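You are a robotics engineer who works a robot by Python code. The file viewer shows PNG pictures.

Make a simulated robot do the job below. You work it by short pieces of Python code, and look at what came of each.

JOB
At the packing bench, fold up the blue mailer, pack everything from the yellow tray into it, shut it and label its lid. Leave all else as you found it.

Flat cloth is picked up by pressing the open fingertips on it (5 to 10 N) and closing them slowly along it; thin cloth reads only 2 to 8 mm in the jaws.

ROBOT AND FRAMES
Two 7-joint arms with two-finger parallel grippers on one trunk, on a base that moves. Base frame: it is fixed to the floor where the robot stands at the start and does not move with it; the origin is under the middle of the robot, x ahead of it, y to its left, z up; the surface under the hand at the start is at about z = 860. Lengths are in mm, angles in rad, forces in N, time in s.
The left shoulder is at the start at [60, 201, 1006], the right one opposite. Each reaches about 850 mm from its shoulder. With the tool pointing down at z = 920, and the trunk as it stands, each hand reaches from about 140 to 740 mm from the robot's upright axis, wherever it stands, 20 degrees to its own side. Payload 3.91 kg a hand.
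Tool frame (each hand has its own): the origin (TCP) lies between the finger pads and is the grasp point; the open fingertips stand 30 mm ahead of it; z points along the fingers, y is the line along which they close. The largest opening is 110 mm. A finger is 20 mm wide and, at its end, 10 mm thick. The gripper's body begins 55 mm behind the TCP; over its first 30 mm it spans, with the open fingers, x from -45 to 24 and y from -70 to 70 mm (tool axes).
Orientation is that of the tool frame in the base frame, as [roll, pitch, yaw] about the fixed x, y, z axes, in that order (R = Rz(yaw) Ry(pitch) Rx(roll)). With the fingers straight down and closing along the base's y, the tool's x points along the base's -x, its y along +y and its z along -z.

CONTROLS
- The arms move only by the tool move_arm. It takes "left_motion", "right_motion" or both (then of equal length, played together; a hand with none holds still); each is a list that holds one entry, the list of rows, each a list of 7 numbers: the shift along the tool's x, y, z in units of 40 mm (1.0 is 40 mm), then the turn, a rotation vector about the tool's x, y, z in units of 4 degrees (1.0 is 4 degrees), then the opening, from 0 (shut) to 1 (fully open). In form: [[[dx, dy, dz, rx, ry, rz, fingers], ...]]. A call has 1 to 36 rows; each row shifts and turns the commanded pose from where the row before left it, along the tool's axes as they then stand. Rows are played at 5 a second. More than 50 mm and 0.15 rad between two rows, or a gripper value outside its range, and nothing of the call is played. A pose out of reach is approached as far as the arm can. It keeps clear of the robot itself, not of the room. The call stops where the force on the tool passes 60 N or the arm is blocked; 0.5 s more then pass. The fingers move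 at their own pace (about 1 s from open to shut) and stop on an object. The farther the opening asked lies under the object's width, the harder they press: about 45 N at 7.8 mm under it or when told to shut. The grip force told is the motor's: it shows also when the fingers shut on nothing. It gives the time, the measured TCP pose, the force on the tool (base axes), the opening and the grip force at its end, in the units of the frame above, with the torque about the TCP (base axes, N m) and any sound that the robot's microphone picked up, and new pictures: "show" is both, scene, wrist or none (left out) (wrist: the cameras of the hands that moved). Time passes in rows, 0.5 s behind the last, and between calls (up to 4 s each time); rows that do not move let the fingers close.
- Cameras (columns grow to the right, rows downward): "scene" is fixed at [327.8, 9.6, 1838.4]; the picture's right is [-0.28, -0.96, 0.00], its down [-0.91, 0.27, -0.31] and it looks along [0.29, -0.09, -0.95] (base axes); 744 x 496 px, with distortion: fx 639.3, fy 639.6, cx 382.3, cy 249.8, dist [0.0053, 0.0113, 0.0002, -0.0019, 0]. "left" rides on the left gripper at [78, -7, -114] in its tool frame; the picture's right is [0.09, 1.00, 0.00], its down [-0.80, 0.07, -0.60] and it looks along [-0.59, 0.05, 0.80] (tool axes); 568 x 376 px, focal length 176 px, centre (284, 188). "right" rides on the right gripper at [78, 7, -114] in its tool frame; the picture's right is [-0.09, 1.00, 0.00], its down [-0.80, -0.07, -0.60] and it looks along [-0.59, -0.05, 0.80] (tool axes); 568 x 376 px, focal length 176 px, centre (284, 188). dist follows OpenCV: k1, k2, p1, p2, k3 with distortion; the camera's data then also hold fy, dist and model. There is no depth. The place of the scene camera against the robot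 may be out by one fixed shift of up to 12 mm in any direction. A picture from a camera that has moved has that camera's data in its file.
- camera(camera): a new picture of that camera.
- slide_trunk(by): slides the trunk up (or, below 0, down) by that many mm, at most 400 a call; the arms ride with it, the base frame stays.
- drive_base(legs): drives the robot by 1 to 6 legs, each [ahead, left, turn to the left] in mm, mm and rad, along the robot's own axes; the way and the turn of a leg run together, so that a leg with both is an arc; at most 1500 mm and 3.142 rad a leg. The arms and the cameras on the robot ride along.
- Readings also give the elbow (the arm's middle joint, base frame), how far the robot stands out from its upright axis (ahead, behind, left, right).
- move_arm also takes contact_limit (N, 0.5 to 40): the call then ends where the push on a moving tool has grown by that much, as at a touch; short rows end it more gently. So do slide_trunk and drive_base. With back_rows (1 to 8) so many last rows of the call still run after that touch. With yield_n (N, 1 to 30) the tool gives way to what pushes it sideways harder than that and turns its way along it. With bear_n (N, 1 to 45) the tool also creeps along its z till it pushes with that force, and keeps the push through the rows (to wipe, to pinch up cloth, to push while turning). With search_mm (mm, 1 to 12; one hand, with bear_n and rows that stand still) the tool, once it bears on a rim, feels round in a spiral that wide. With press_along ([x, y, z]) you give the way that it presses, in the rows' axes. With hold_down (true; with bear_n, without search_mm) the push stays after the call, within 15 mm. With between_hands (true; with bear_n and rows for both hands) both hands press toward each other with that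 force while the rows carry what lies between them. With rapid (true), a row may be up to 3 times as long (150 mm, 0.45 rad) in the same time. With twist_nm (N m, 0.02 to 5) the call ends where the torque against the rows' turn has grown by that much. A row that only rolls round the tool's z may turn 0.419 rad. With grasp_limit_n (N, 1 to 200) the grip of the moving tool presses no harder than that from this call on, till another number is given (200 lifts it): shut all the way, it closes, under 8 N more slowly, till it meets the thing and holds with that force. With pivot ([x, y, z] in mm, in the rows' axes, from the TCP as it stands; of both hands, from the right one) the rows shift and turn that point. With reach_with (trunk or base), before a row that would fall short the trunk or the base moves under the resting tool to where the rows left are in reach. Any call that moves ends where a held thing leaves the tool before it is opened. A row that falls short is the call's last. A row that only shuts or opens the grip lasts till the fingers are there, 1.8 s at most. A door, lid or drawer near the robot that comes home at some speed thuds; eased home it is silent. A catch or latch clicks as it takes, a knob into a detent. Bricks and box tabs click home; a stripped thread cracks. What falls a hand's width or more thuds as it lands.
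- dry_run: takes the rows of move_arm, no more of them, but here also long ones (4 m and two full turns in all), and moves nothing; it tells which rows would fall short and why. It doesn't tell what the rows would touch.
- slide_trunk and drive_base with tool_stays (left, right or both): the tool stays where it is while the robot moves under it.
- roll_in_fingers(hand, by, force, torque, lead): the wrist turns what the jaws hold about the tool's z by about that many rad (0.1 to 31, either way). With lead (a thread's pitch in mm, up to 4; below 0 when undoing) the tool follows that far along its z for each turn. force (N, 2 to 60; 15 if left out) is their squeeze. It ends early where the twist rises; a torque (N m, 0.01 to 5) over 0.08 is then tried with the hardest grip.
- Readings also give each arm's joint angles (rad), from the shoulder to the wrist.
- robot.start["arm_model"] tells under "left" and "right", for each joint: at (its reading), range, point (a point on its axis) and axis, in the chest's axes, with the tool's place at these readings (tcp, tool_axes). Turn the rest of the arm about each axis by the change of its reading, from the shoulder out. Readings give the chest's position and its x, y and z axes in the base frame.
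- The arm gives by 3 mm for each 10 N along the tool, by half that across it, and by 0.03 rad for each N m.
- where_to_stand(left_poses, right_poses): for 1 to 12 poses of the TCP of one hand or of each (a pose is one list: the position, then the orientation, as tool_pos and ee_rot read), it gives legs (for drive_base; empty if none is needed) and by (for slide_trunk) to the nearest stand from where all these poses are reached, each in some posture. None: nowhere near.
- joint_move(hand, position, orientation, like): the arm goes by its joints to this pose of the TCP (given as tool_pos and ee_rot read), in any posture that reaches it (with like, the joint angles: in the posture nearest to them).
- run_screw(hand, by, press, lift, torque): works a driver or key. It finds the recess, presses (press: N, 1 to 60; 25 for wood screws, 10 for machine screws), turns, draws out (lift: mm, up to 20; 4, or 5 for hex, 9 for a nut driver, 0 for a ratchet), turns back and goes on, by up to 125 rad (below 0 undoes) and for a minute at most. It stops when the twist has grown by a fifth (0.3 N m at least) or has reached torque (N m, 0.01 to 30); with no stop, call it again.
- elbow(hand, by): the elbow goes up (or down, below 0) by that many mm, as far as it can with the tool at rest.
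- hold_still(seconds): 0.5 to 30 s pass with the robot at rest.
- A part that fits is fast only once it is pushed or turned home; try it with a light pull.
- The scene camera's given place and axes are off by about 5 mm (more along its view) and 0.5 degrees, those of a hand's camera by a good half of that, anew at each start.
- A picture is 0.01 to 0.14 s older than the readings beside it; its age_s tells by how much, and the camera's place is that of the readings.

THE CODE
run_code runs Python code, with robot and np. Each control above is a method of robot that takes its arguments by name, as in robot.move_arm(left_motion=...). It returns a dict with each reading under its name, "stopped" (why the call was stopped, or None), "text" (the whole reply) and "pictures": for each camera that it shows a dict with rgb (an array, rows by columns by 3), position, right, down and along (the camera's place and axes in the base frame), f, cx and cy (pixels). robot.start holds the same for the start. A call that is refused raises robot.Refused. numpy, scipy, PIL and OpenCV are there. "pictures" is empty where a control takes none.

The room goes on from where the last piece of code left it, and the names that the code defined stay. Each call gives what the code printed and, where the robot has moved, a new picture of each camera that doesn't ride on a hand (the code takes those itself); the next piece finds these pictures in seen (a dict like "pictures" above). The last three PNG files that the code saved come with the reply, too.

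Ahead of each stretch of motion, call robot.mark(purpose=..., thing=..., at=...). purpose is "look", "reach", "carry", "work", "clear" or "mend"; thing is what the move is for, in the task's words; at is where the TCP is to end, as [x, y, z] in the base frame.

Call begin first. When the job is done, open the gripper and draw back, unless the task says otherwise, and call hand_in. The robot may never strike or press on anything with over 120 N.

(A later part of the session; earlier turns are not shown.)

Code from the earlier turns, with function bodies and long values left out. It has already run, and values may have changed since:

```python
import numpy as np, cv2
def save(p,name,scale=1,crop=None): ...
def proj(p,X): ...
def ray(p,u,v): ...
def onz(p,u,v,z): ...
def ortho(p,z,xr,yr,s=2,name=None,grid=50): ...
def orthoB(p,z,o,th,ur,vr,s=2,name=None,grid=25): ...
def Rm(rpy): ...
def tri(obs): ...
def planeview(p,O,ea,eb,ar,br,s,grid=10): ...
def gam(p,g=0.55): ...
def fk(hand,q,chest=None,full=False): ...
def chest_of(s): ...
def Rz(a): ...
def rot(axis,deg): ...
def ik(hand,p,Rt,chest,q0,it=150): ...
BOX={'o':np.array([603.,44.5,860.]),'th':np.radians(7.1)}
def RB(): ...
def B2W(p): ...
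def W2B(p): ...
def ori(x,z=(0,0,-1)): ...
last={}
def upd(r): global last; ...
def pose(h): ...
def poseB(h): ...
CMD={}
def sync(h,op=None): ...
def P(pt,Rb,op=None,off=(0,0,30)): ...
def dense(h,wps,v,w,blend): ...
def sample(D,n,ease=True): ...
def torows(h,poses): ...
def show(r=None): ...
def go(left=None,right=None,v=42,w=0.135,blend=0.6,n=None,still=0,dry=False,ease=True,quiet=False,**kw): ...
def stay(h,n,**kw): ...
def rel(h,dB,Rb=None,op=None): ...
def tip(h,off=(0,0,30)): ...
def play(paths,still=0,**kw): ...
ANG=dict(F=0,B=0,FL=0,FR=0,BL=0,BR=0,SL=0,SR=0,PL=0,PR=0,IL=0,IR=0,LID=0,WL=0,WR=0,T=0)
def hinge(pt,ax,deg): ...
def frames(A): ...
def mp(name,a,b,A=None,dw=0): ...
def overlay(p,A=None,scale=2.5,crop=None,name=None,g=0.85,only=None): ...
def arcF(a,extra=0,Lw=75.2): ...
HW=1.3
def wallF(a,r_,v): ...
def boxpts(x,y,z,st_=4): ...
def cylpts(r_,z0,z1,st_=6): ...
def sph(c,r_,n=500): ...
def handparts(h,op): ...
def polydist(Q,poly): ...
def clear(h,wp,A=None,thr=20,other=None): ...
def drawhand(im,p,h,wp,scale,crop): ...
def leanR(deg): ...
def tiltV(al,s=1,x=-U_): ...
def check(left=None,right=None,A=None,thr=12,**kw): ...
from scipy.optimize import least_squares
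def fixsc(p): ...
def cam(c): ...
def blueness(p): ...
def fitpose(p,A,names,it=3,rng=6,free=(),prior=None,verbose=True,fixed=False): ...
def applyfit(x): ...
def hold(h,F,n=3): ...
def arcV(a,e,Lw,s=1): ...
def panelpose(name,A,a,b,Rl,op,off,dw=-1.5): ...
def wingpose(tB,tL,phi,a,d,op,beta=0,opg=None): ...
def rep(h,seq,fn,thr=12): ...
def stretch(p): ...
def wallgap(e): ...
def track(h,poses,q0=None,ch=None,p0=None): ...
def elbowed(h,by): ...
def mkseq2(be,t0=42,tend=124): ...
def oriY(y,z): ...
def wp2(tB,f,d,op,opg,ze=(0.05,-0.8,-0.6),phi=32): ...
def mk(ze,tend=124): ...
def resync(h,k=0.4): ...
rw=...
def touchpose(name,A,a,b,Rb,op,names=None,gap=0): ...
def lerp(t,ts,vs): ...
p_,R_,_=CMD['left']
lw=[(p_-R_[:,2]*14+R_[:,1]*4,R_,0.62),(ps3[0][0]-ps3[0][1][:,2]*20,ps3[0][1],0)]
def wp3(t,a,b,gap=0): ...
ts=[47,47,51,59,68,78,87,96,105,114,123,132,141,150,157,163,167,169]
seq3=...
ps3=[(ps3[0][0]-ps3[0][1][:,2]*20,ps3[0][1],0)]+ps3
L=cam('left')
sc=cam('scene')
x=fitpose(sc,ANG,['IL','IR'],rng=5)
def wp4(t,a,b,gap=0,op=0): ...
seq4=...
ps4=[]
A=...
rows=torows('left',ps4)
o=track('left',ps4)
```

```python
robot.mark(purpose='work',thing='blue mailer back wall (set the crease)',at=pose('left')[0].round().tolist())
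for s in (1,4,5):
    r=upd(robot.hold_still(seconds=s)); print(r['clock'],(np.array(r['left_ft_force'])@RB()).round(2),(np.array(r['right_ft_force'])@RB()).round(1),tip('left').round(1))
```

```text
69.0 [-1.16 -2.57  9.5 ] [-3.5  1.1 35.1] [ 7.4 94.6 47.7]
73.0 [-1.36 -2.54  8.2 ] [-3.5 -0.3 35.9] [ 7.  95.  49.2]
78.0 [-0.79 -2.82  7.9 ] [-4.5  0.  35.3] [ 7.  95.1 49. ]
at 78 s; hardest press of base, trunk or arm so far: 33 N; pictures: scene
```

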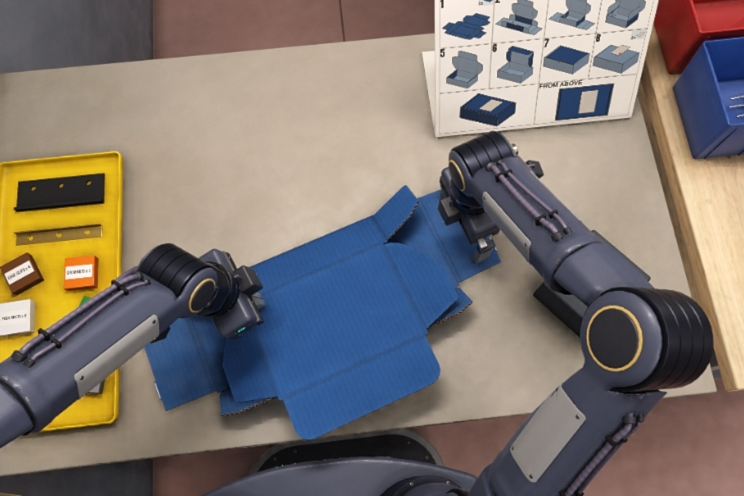

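```python
robot.mark(purpose='clear',thing='blue mailer back wall and lid',at=ps4[-1][0].round().tolist())
r=play({'left':ps4})
L=cam('left'); sc=cam('scene')
x=fitpose(sc,dict(ANG,B=70,LID=12),['SL','SR','IL','IR','WR','T'],free=('B','LID'),rng=14,it=5)
A=dict(ANG,B=70+x[3],LID=12+x[4],WL=20)
overlay(L,A,name='l.png',scale=2.5); overlay(sc,A,scale=3.5,crop=(110,60,510,440),name='s.png');
```

```text
left tip [127.8 194.2 138.6] z [-0.042 -0.823 -0.567] x [-0.46  0.52 -0.72] F [ 0.3  0.5 -0.6] M [-0.01 -0.01  0.  ] w 0.0 g 0.1 err [-0.7  2.7 -5. ] q [ 0.64  0.42  0.44  1.62  0.51  1.13 -1.33]
right tip [   3.8 -250.2    2.6] z [ 0.    -0.008 -1.   ] x [-0.01 -1.    0.01] F [-5.6 -1.8 34.8] M [ 0.06  0.27 -0.03] w 110.0 g 0.0 err [ 0.1  0.1 11.8] q [ 0.31  0.62  0.38  1.56 -0.66  1.09 -1.52]
t 81.4 stopped: None ["left joints allow a turn about the tool's z of: [2.793, -4.538]", 'hardest press of base, trunk or arm so far: 33 N', 'stops so far: 2, the hardest at 74 N']
fit 102 pts du,dv,dth [-0.6  -1.48  0.25] {'B': np.float64(64.5), 'LID': np.float64(65.9)} med 0.27
at 81 s; hardest press of base, trunk or arm so far: 33 N; pictures: scene, l.png, s.png
```

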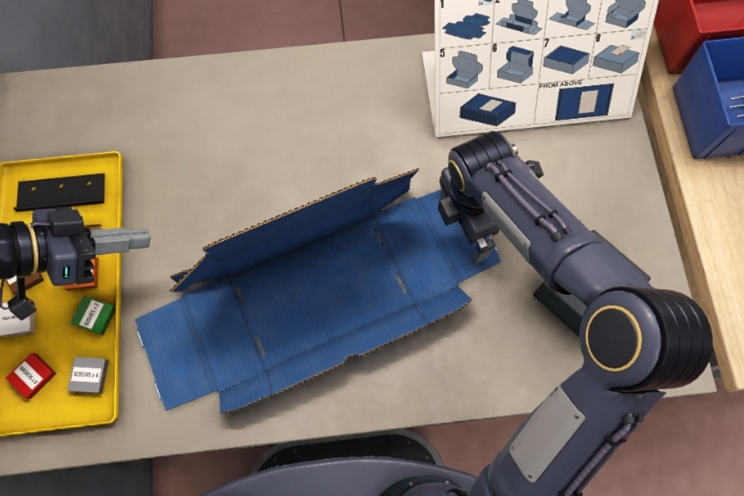

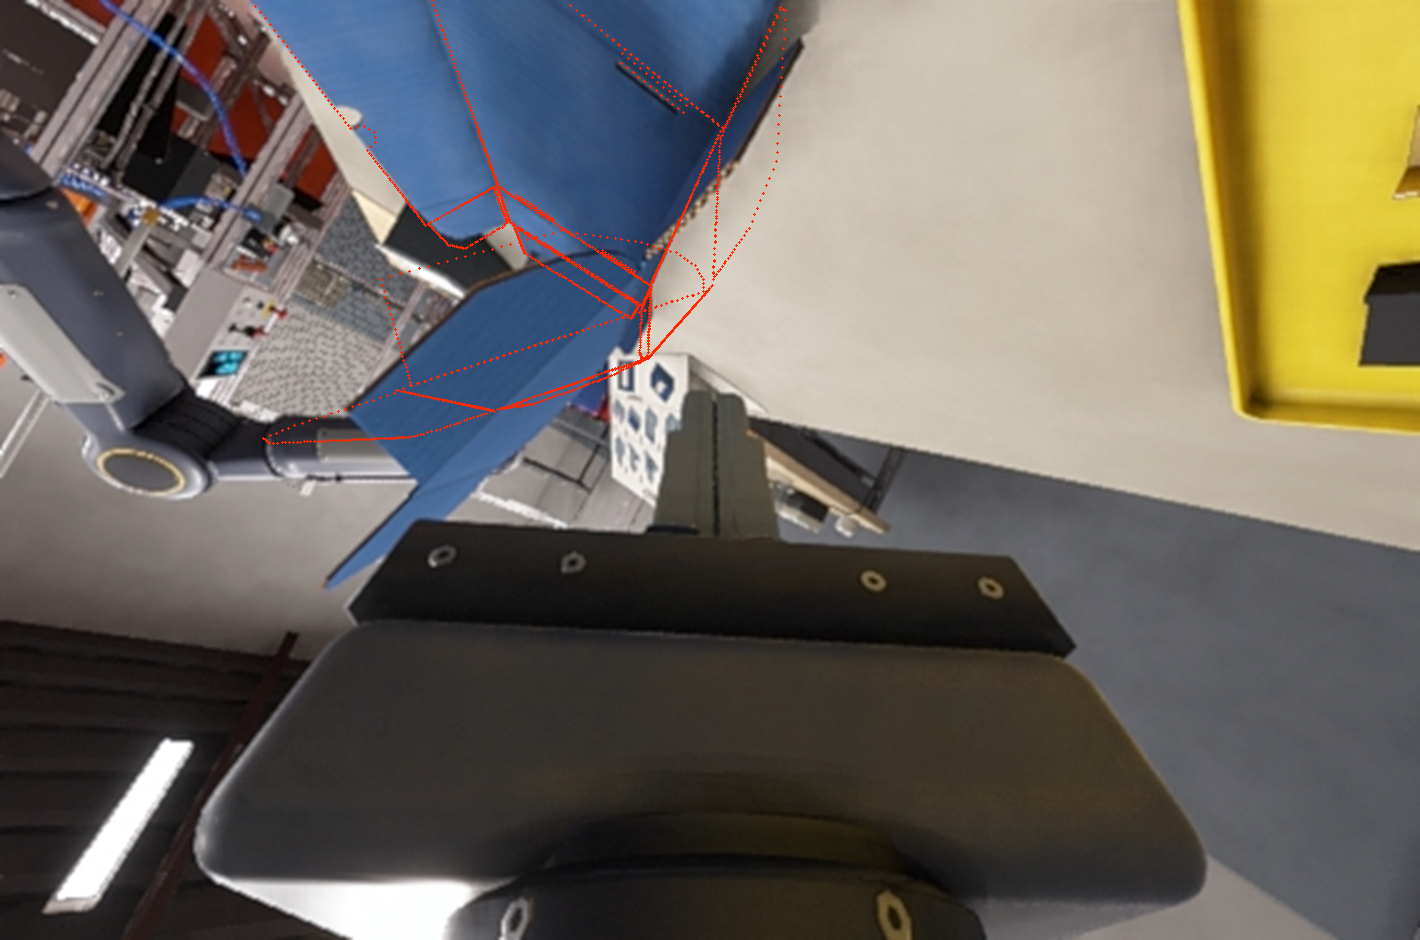

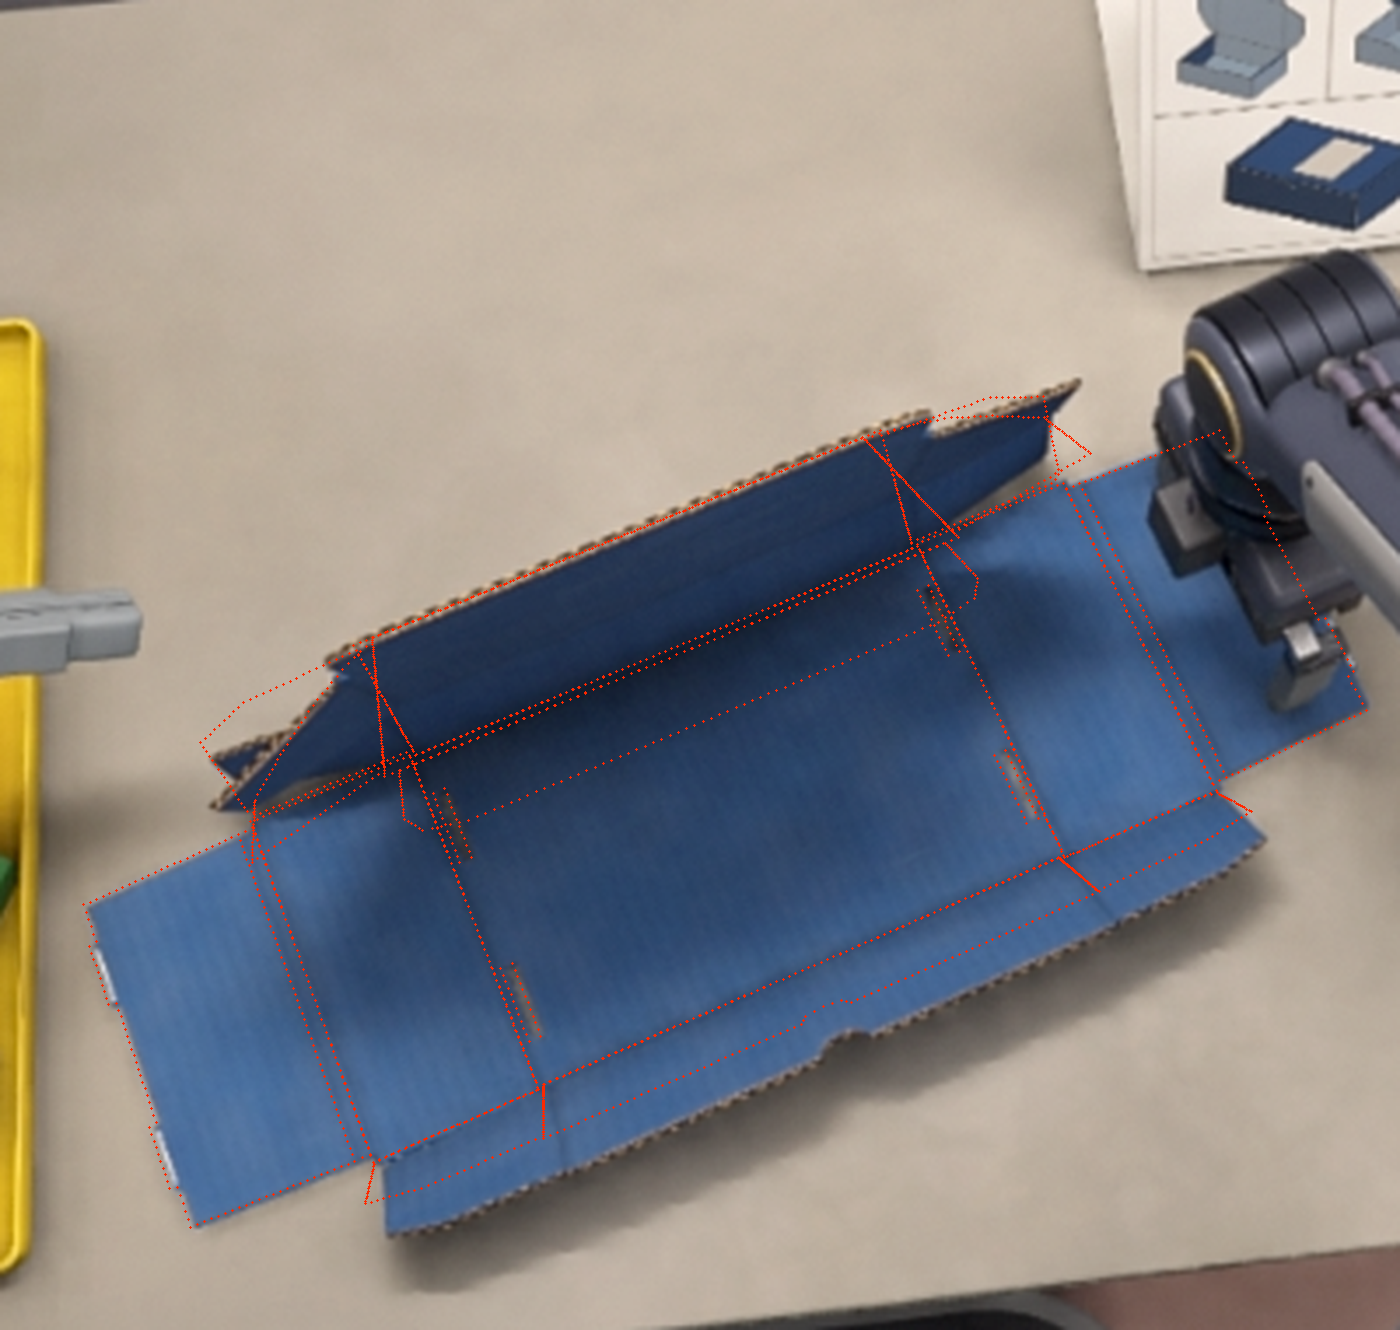

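```python
def fitpts(obs,free,A=None,pose_free=False,apply=True):
    A=dict(A or ANG); o0=BOX['o'].copy(); th0=BOX['th']
    def f(x):
        A2=dict(A); A2.update({k:x[3+i] for i,k in enumerate(free)}); T=frames(A2); e=[]
        for p,k,a,b,u,v in obs:
            X=o0+Rz(th0)@np.array([x[0],x[1],0])+Rz(th0+np.radians(x[2]))@(T[k]@np.array([a,b,HW,1]))[:3]
            e+=list(proj(p,X)[0]-[u,v])
        return np.r_[e,x[:3]*(0.03 if pose_free else 100),(x[3:]-[A[k] for k in free])*0.01]
    s=least_squares(f,np.r_[0,0,0,[A[k] for k in free]],loss='soft_l1')
    res={k:round(float(s.x[3+i]),1) for i,k in enumerate(free)}; print(s.x[:3].round(2),res,np.abs(s.fun[:2*len(obs)]).reshape(-1,2).max(1).round(1))
    if apply:
        ANG.update(res)
        if pose_free: applyfit(s.x)
    return res
def ob(p,scale,crop,items): return [(p,k,a,b,(u+.5)/scale-.5+crop[0],(v+.5)/scale-.5+crop[1]) for k,a,b,u,v in items]
applyfit(x); resync('left',0)
obs=ob(L,2.5,(0,0),[('WL',225,180,470,295),('WL',286,180,348,410),('LID',308.5,114.5,415,478),('LID',159.5,114.5,640,262),('T',380,97,326,586),('BL',89,199.5,803,42)])
obs+=ob(sc,3.5,(110,60),[('FL',-138,199.5,388,1236),('FR',-138,-199.5,1266,838),('F',-145.5,0,850,1032),('WR',286,-180,1080,381),('WL',286,180,210,806),('T',376,103,328,660),('T',376,-103,930,412),('BL',138,199.5,212,760),('BR',89,-199.5,1047,452)])
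fitpts(obs,['F','FL','FR','B','LID','WL','WR','BL','BR','T'],dict(ANG,B=85,LID=10,F=50))
overlay(L,name='l.png',scale=2.5); overlay(sc,scale=3.5,crop=(110,120,510,440),name='s.png');
```

```text
[-0. -0.  0.] {'F': 52.0, 'FL': -2.9, 'FR': -2.0, 'B': 93.6, 'LID': 11.7, 'WL': 16.7, 'WR': -2.7, 'BL': -12.0, 'BR': -11.5, 'T': -2.5} [5.1 0.1 0.6 2.5 0.2 0.4 0.3 0.3 3.  0.1 0.9 2.9 3.3 1.2 0.1]
at 81 s; hardest press of base, trunk or arm so far: 33 N; pictures: l.png, s.png
```

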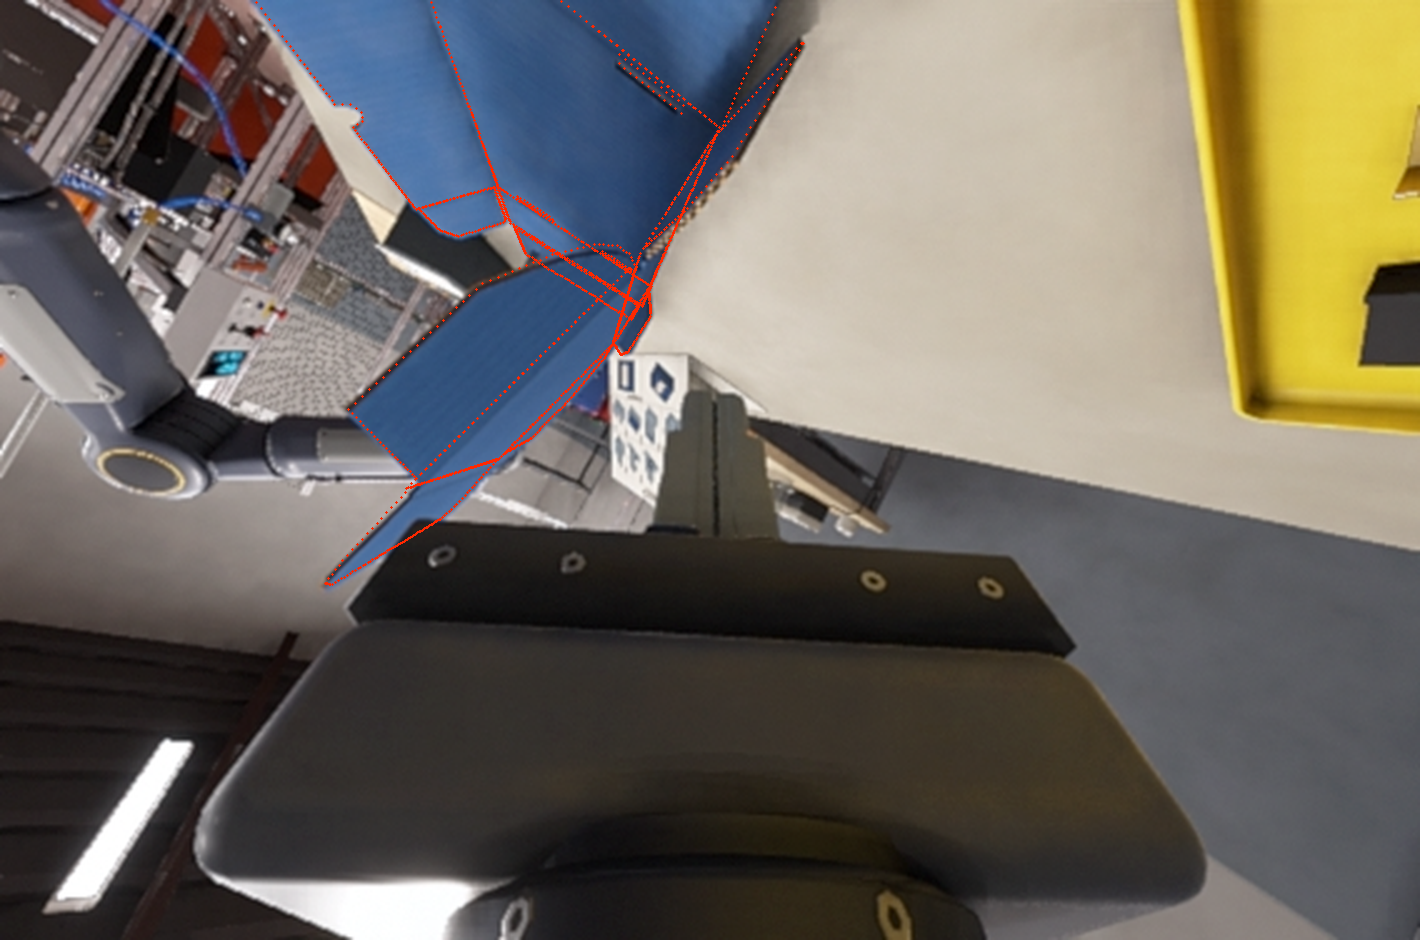

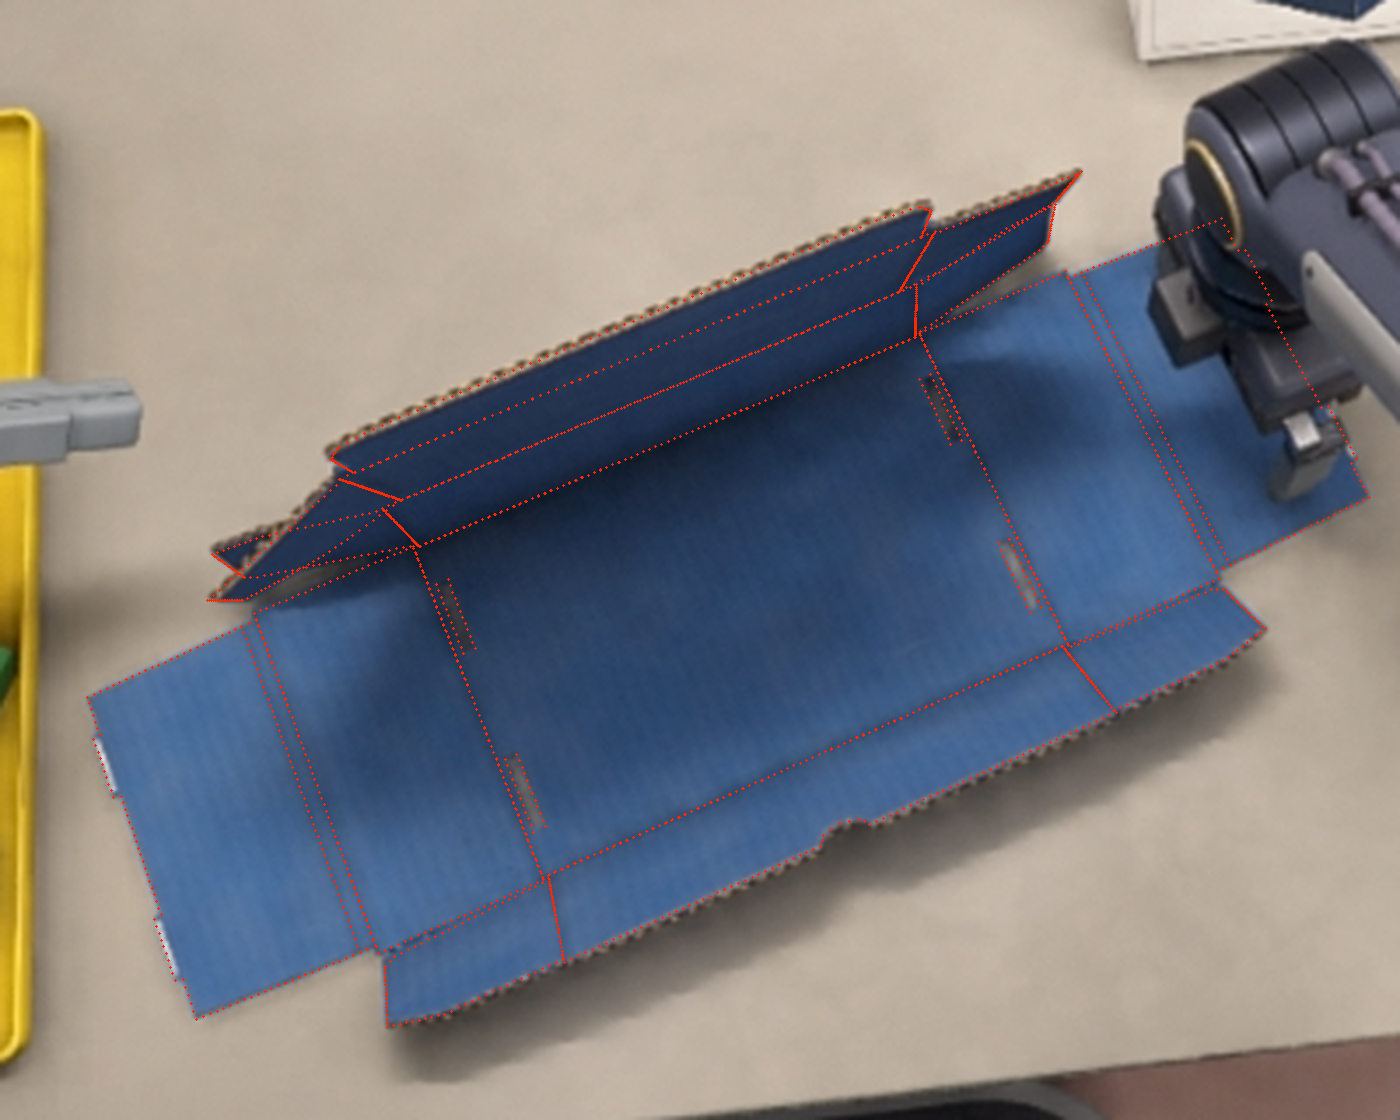

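```python
def wingpinch(tB,tL,phi,d,op,beta=40,a=238,s=1):
    A=dict(ANG,B=tB,LID=tL); A['WL' if s>0 else 'WR']=phi; b=np.radians(beta)
    Rl=ori((-np.cos(b),s*np.sin(b),0),(-np.sin(b),-s*np.cos(b),0))
    aa=a+(d-30)*np.tan(b)
    return panelpose('WL' if s>0 else 'WR',A,aa,s*(114.5+d),Rl,op,(0,0,30),0),A
B0,L0_,W0=ANG['B'],ANG['LID'],ANG['WL']
lw=[rel('left',(-15,20,10),None,0.2),wingpinch(B0-2,L0_,W0,92,0.45,a=225)[0],wingpinch(B0-2,L0_,W0,30,0.45,a=225)[0]]
check(lw,thr=8)
PS=go(left=lw,dry=True)
bend=[wingpinch(*lerp(f,[0,1],[(B0-2,L0_,W0),(85,-36,-6)]),30,0,a=225)[0] for f in np.r_[0.07,np.linspace(0.19,0.94,7),1]]
o=track('left',PS['left']+bend); print([int(wallgap(a[1])) for a in o],o[-1][0].round(2),o[len(PS['left'])][0].round(2))
print(clear('left',bend[-1],dict(ANG,B=85,LID=-36,WL=-6)))
```

```text
dry 9 every row is in reach
dry 9 every row is in reach
[86, 97, 117, 142, 171, 193, 184, 160, 146, 139, 126, 114, 103, 95, 88, 84, 83, 83] [ 0.46  0.81  0.45  1.16  0.39  1.57 -1.12] [ 0.64  0.06  0.59  2.15  0.81  0.53 -1.87]
{'f+/WL': -1, 'f-/WL': -1, 'body/WL': 17}
at 81 s; hardest press of base, trunk or arm so far: 33 N; pictures: scene
```

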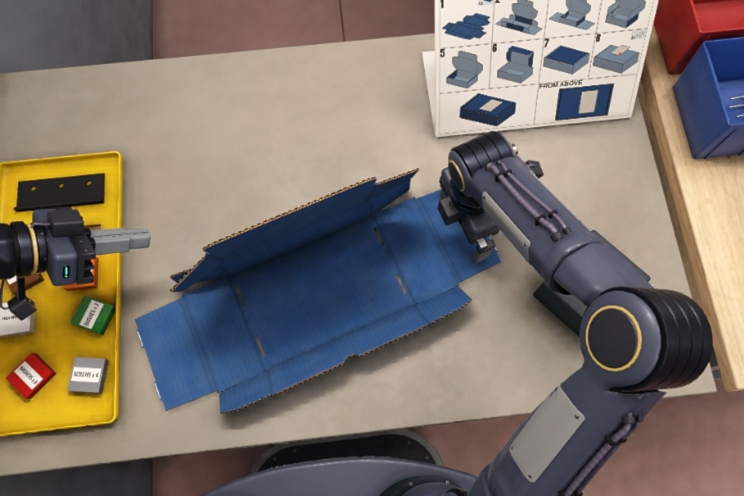

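```python
robot.mark(purpose='mend',thing='blue mailer lid (bend back)',at=lw[-1][0].round().tolist())
r=go(left=lw,blend=0.4)
L=cam('left'); sc=cam('scene')
overlay(L,name='l.png',scale=2.5); overlay(sc,scale=3.5,crop=(110,120,510,440),name='s.png');
```

```text
left tip [ 55.3 142.6 140.5] z [ 0.36  -0.735 -0.575] x [-0.    0.62 -0.79] F [-0.3  0.5  0.5] M [-0.02 -0.01  0.02] w 49.3 g 0.1 err [ 0.6 -0.6 -1. ] q [ 0.62  0.02  0.58  2.22  0.99  0.47 -2.06]
right tip [   3.3 -248.8    2.6] z [ 0.    -0.008 -1.   ] x [-0.02 -1.    0.01] F [-4.6 -1.2 34.3] M [ 0.06  0.25 -0.01] w 110.0 g 0.0 err [ 0.1  0.1 11.8] q [ 0.31  0.63  0.38  1.56 -0.66  1.09 -1.52]
t 84.2 stopped: None ["left joints allow a turn about the tool's z of: [0.873, -5.061]", 'hardest press of base, trunk or arm so far: 33 N', 'stops so far: 2, the hardest at 74 N']
at 84 s; hardest press of base, trunk or arm so far: 33 N; pictures: scene, l.png, s.png
```

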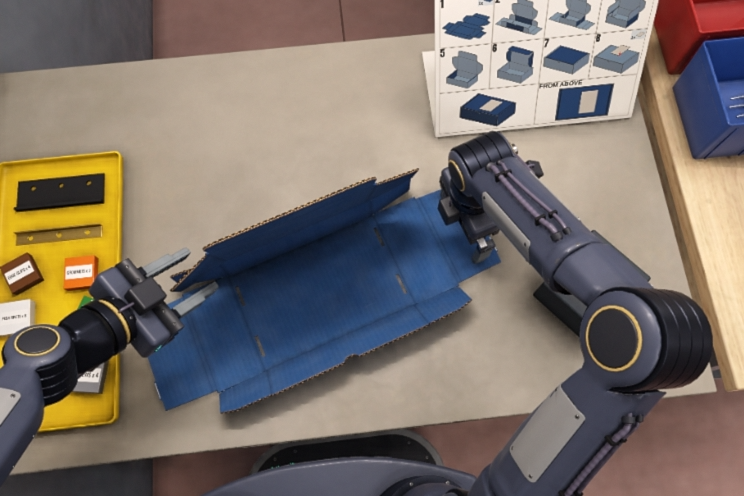

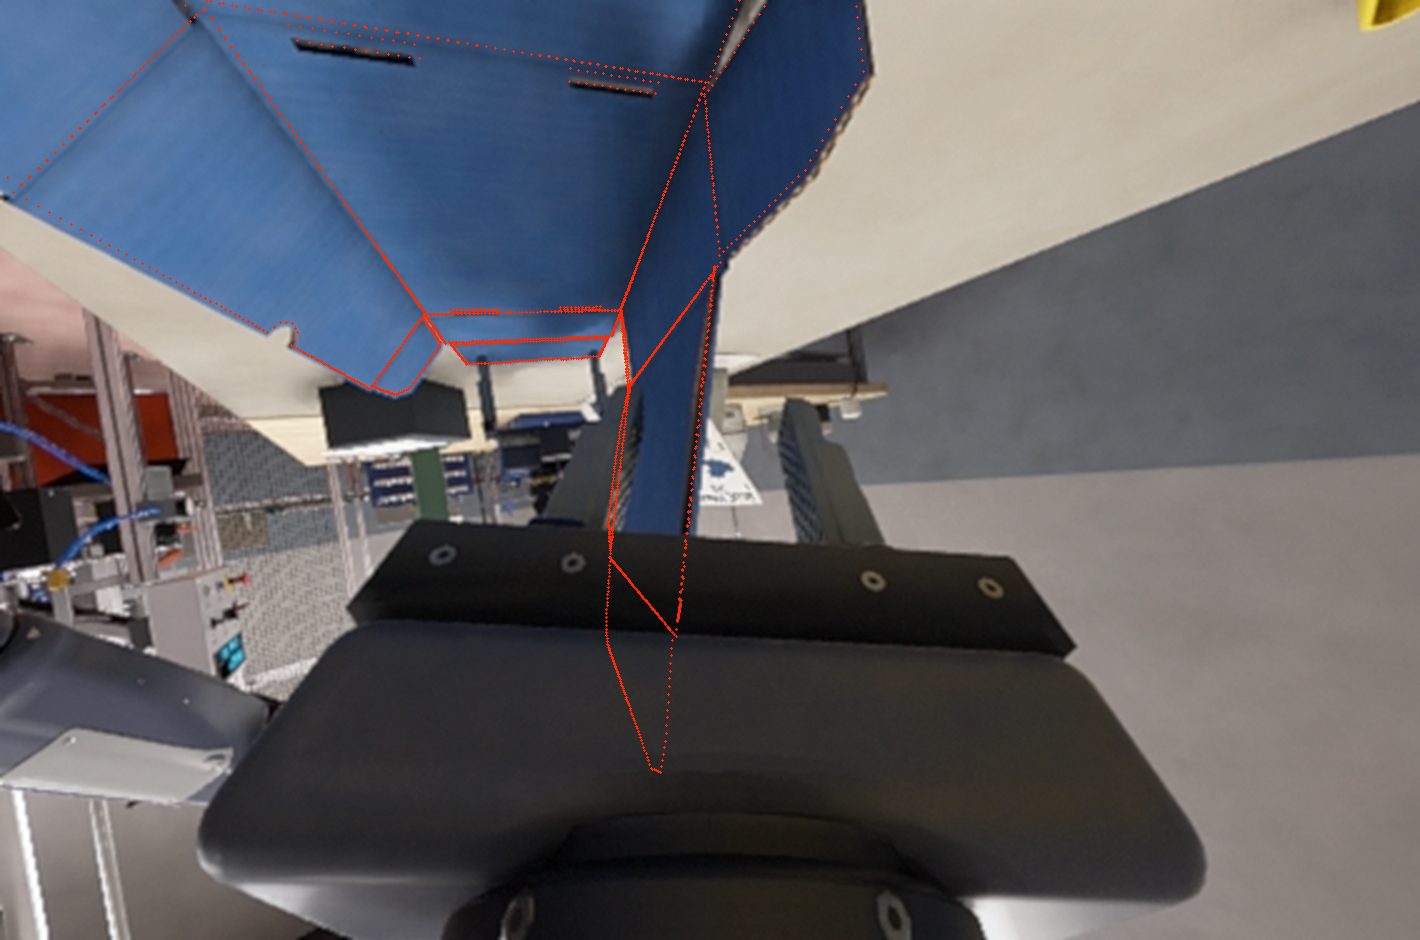

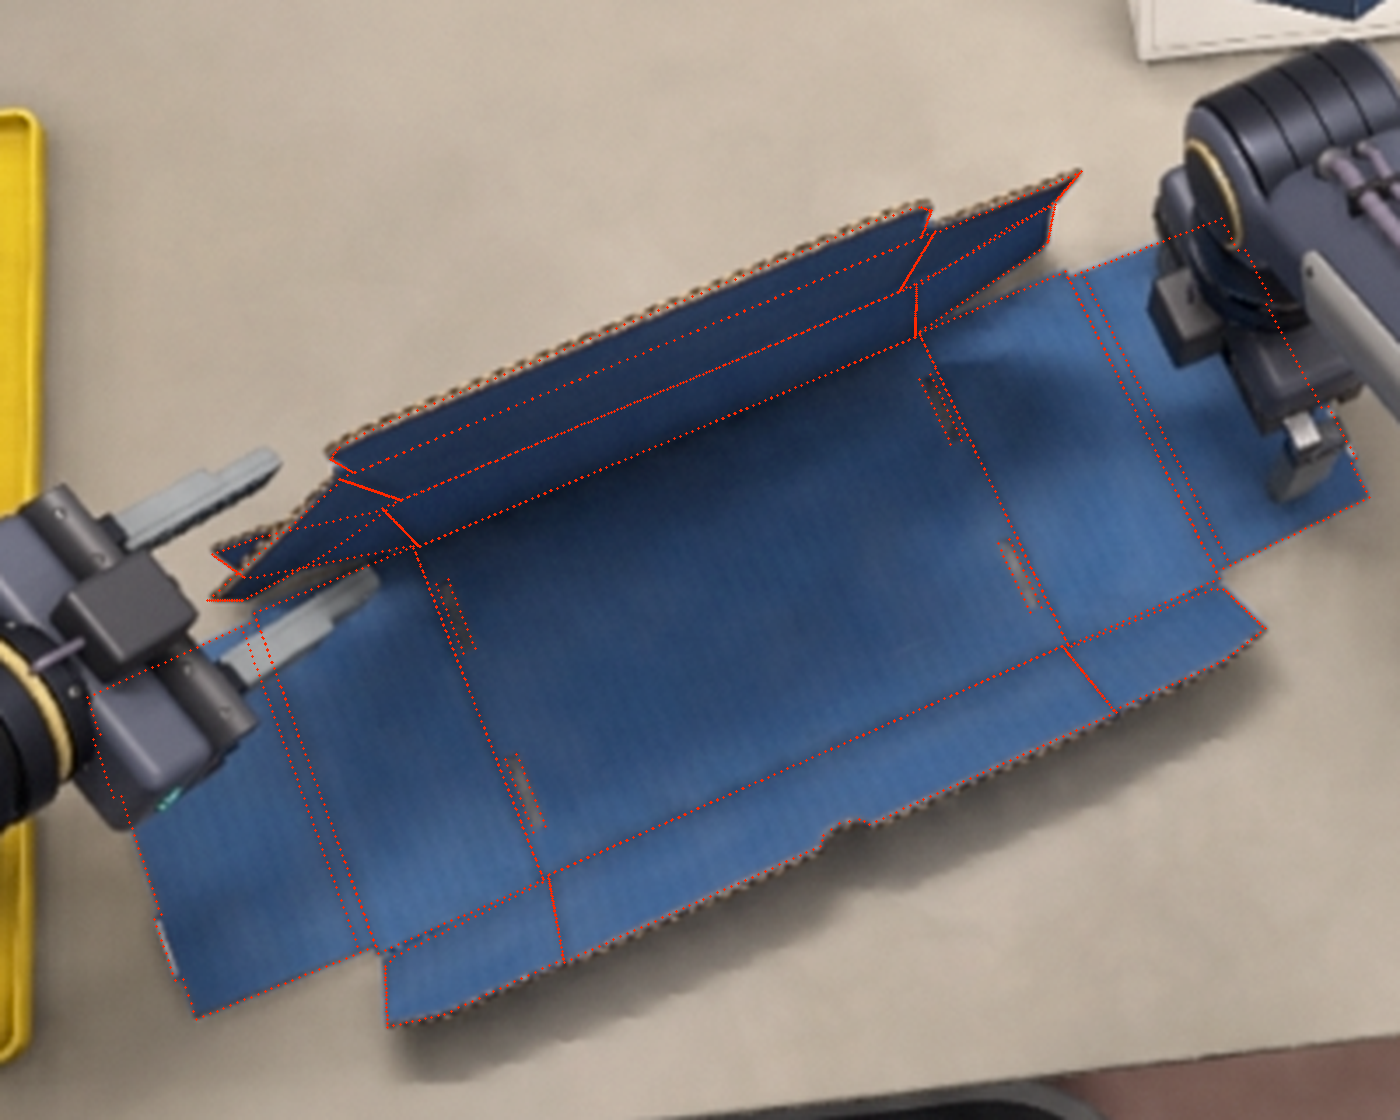

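```python
p_,R_,_=CMD['left']
r=play({'left':[(p_,R_,0)]},grasp_limit_n=18)
bend=[wingpinch(*lerp(f,[0,1],[(B0-2,L0_,W0),(82,-36,-8)]),30,0,a=225)[0] for f in np.r_[0.07,np.linspace(0.19,0.94,7),1]]
robot.mark(purpose='mend',thing='blue mailer lid (bend back)',at=bend[-1][0].round().tolist())
r=play({'left':bend},contact_limit=15)
L=cam('left'); sc=cam('scene'); A=dict(ANG,B=82,LID=-36,WL=-8)
overlay(L,A,name='l.png',scale=2.5); overlay(sc,A,scale=3.5,crop=(110,40,510,440),name='s.png');
```

```text
left tip [ 55.3 143.7 141.1] z [ 0.367 -0.733 -0.573] x [-0.    0.61 -0.79] F [ 0.4 -0.1  1.2] M [-0.07 -0.14  0.07] w 2.1 g 19.1 err [ 0.4  0.5 -0.4] q [ 0.62  0.02  0.57  2.23  1.    0.47 -2.07]
right tip [   3.3 -248.8    2.6] z [ 0.    -0.008 -1.   ] x [-0.02 -1.    0.01] F [-3.1 -0.8 34.8] M [ 0.05  0.27 -0.02] w 110.0 g 0.1 err [ 0.1  0.1 11.8] q [ 0.31  0.63  0.38  1.55 -0.66  1.09 -1.52]
t 87.5 stopped: None ["left joints allow a turn about the tool's z of: [0.873, -5.061]", 'hardest press of base, trunk or arm so far: 33 N', 'stops so far: 2, the hardest at 74 N']
left tip [145.  145.6 120.8] z [-0.521 -0.757 -0.394] x [-0.46  0.64 -0.61] F [6.  2.5 5.7] M [-0.09 -0.24  0.02] w 2.7 g 19.4 err [ 2.8  1.4 -1.5] q [ 0.45  0.88  0.45  1.07  0.39  1.65 -1.1 ]
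right tip [   3.3 -248.7    2.6] z [-0.    -0.006 -1.   ] x [-0.01 -1.    0.01] F [-5.6  0.6 34.1] M [0.04 0.11 0.  ] w 110.0 g 0.2 err [ 0.2  0.1 11.8] q [ 0.32  0.62  0.38  1.56 -0.66  1.09 -1.52]
t 93.0 stopped: None ["left joints allow a turn about the tool's z of: [2.618, -4.363]", 'hardest press of base, trunk or arm so far: 33 N', 'stops so far: 2, the hardest at 74 N']
at 93 s; hardest press of base, trunk or arm so far: 33 N; pictures: scene, l.png, s.png
```

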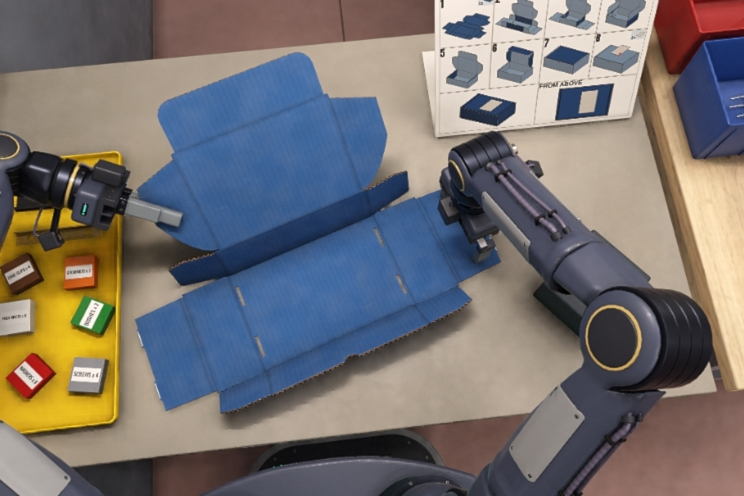

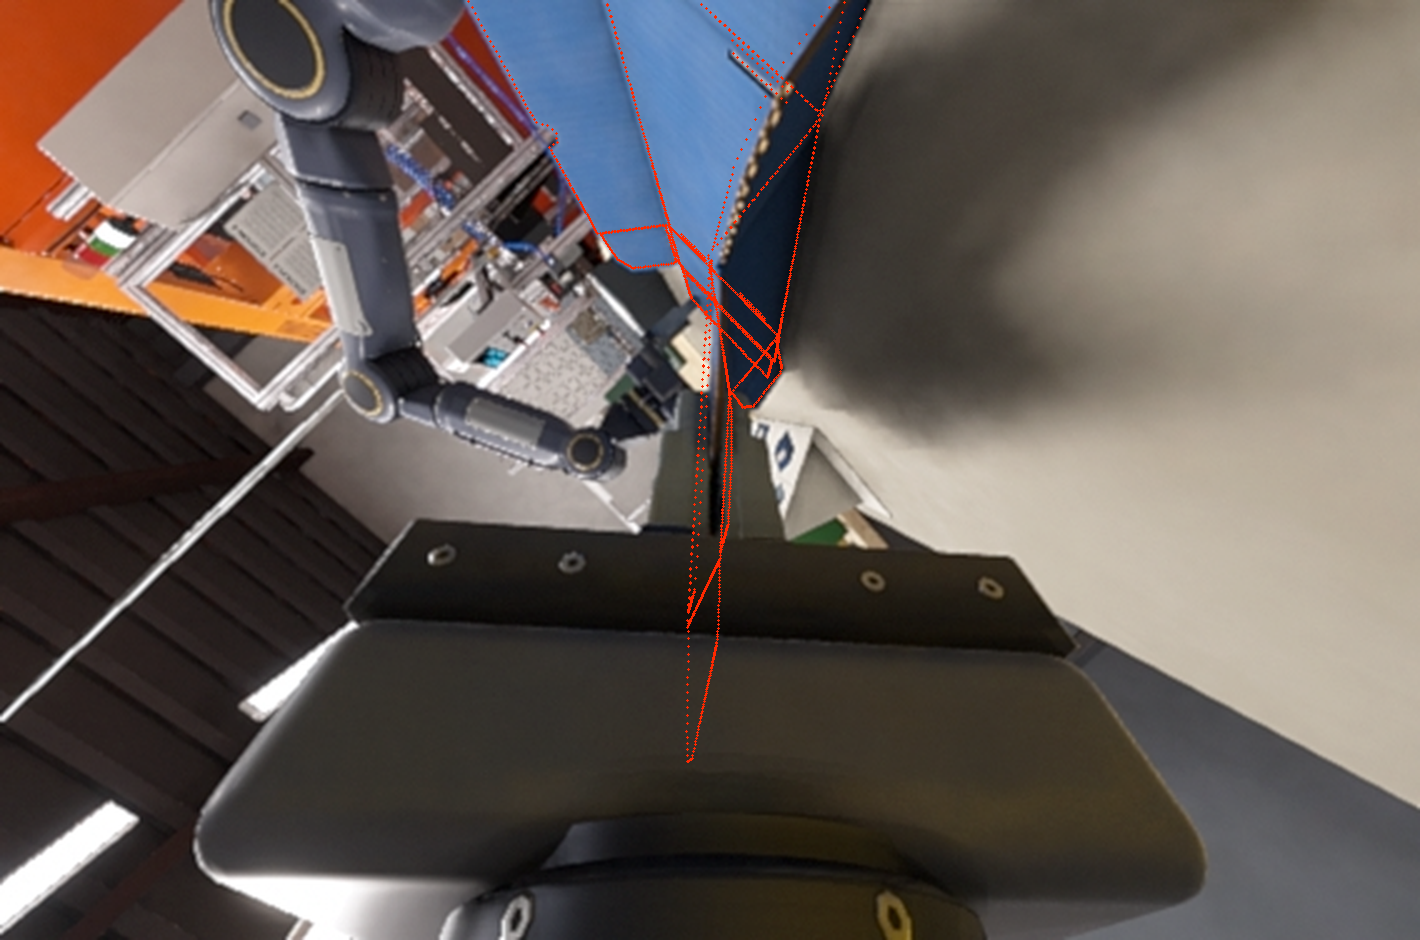

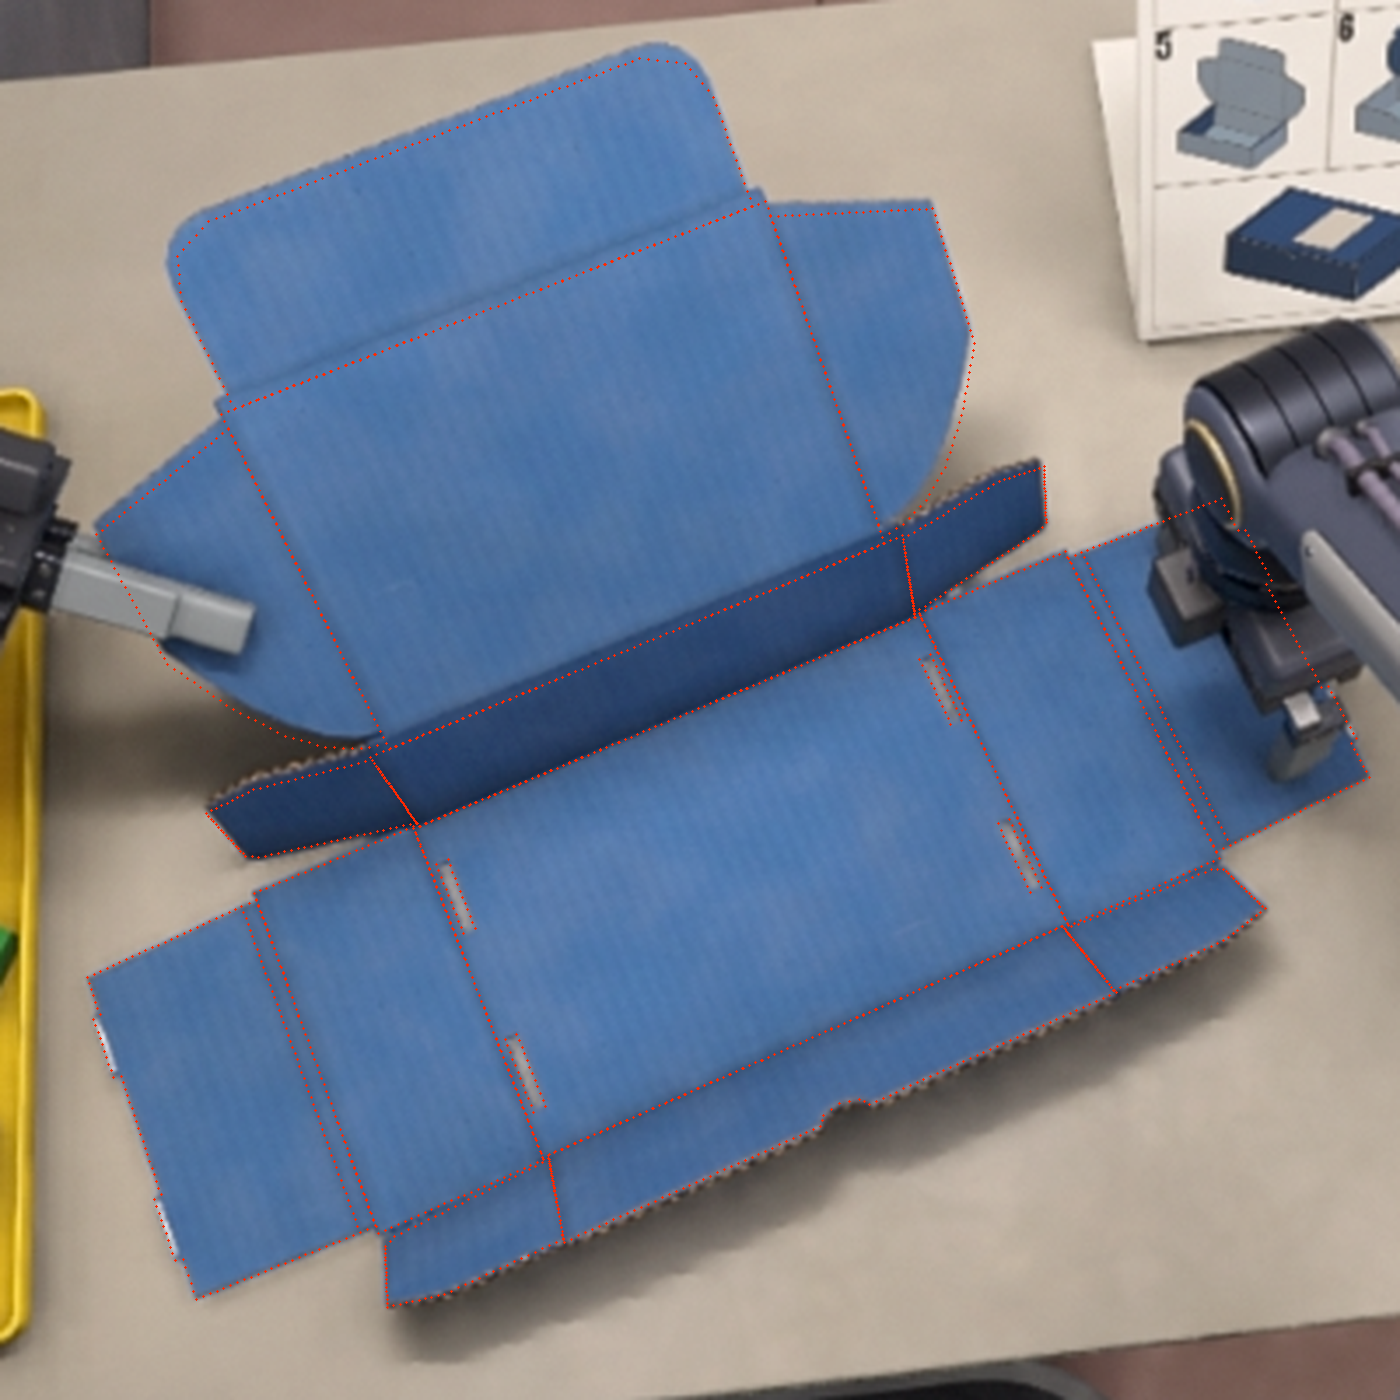

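```python
r=upd(robot.hold_still(seconds=5))
back=[wingpinch(*lerp(f,[0,1],[(82,-36,-8),(84,-6,6)]),30,o_,a=225)[0] for f,o_ in ((0.15,0),(0.38,0),(0.62,0),(0.85,0.15),(1,0.4))]
back+=[wingpinch(84,-6,6,d,0.5,a=225)[0] for d in (40,58,76,84)]
robot.mark(purpose='clear',thing='blue mailer lid',at=back[-1][0].round().tolist())
r=play({'left':back},grasp_limit_n=200)
L=cam('left'); sc=cam('scene'); A=dict(ANG,B=84,LID=-6,WL=6)
x=fitpose(sc,A,['SL','SR','IL','IR','WR','T','BR','BL'],free=('B','LID'),rng=10,it=4,fixed=True)
A.update(B=84+x[3],LID=-6+x[4])
overlay(L,A,name='l.png',scale=2.5); overlay(sc,A,scale=3.5,crop=(110,40,510,440),name='s.png');
```

```text
left tip [105.5 197.8 186.6] z [-0.055 -0.759 -0.649] x [-0.23  0.64 -0.73] F [ 0.3  0.2 -0.3] M [-0.01 -0.01 -0.01] w 55.1 g 0.0 err [ 1.6 -0.4 -2.8] q [ 0.62  0.28  0.48  1.61  0.42  1.21 -1.39]
right tip [   3.4 -248.7    2.6] z [-0.    -0.006 -1.   ] x [-0.01 -1.    0.01] F [-4.9  0.5 33.5] M [0.04 0.26 0.03] w 110.0 g 0.1 err [ 0.3  0.1 11.8] q [ 0.31  0.63  0.38  1.56 -0.66  1.09 -1.52]
t 100.3 stopped: None ["left joints allow a turn about the tool's z of: [2.793, -4.538]", 'hardest press of base, trunk or arm so far: 33 N', 'stops so far: 2, the hardest at 74 N']
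fit 200 pts du,dv,dth [-0. -0.  0.] {'B': np.float64(79.6), 'LID': np.float64(-10.8)} med 0.48
at 100 s; hardest press of base, trunk or arm so far: 33 N; pictures: scene, l.png, s.png
```

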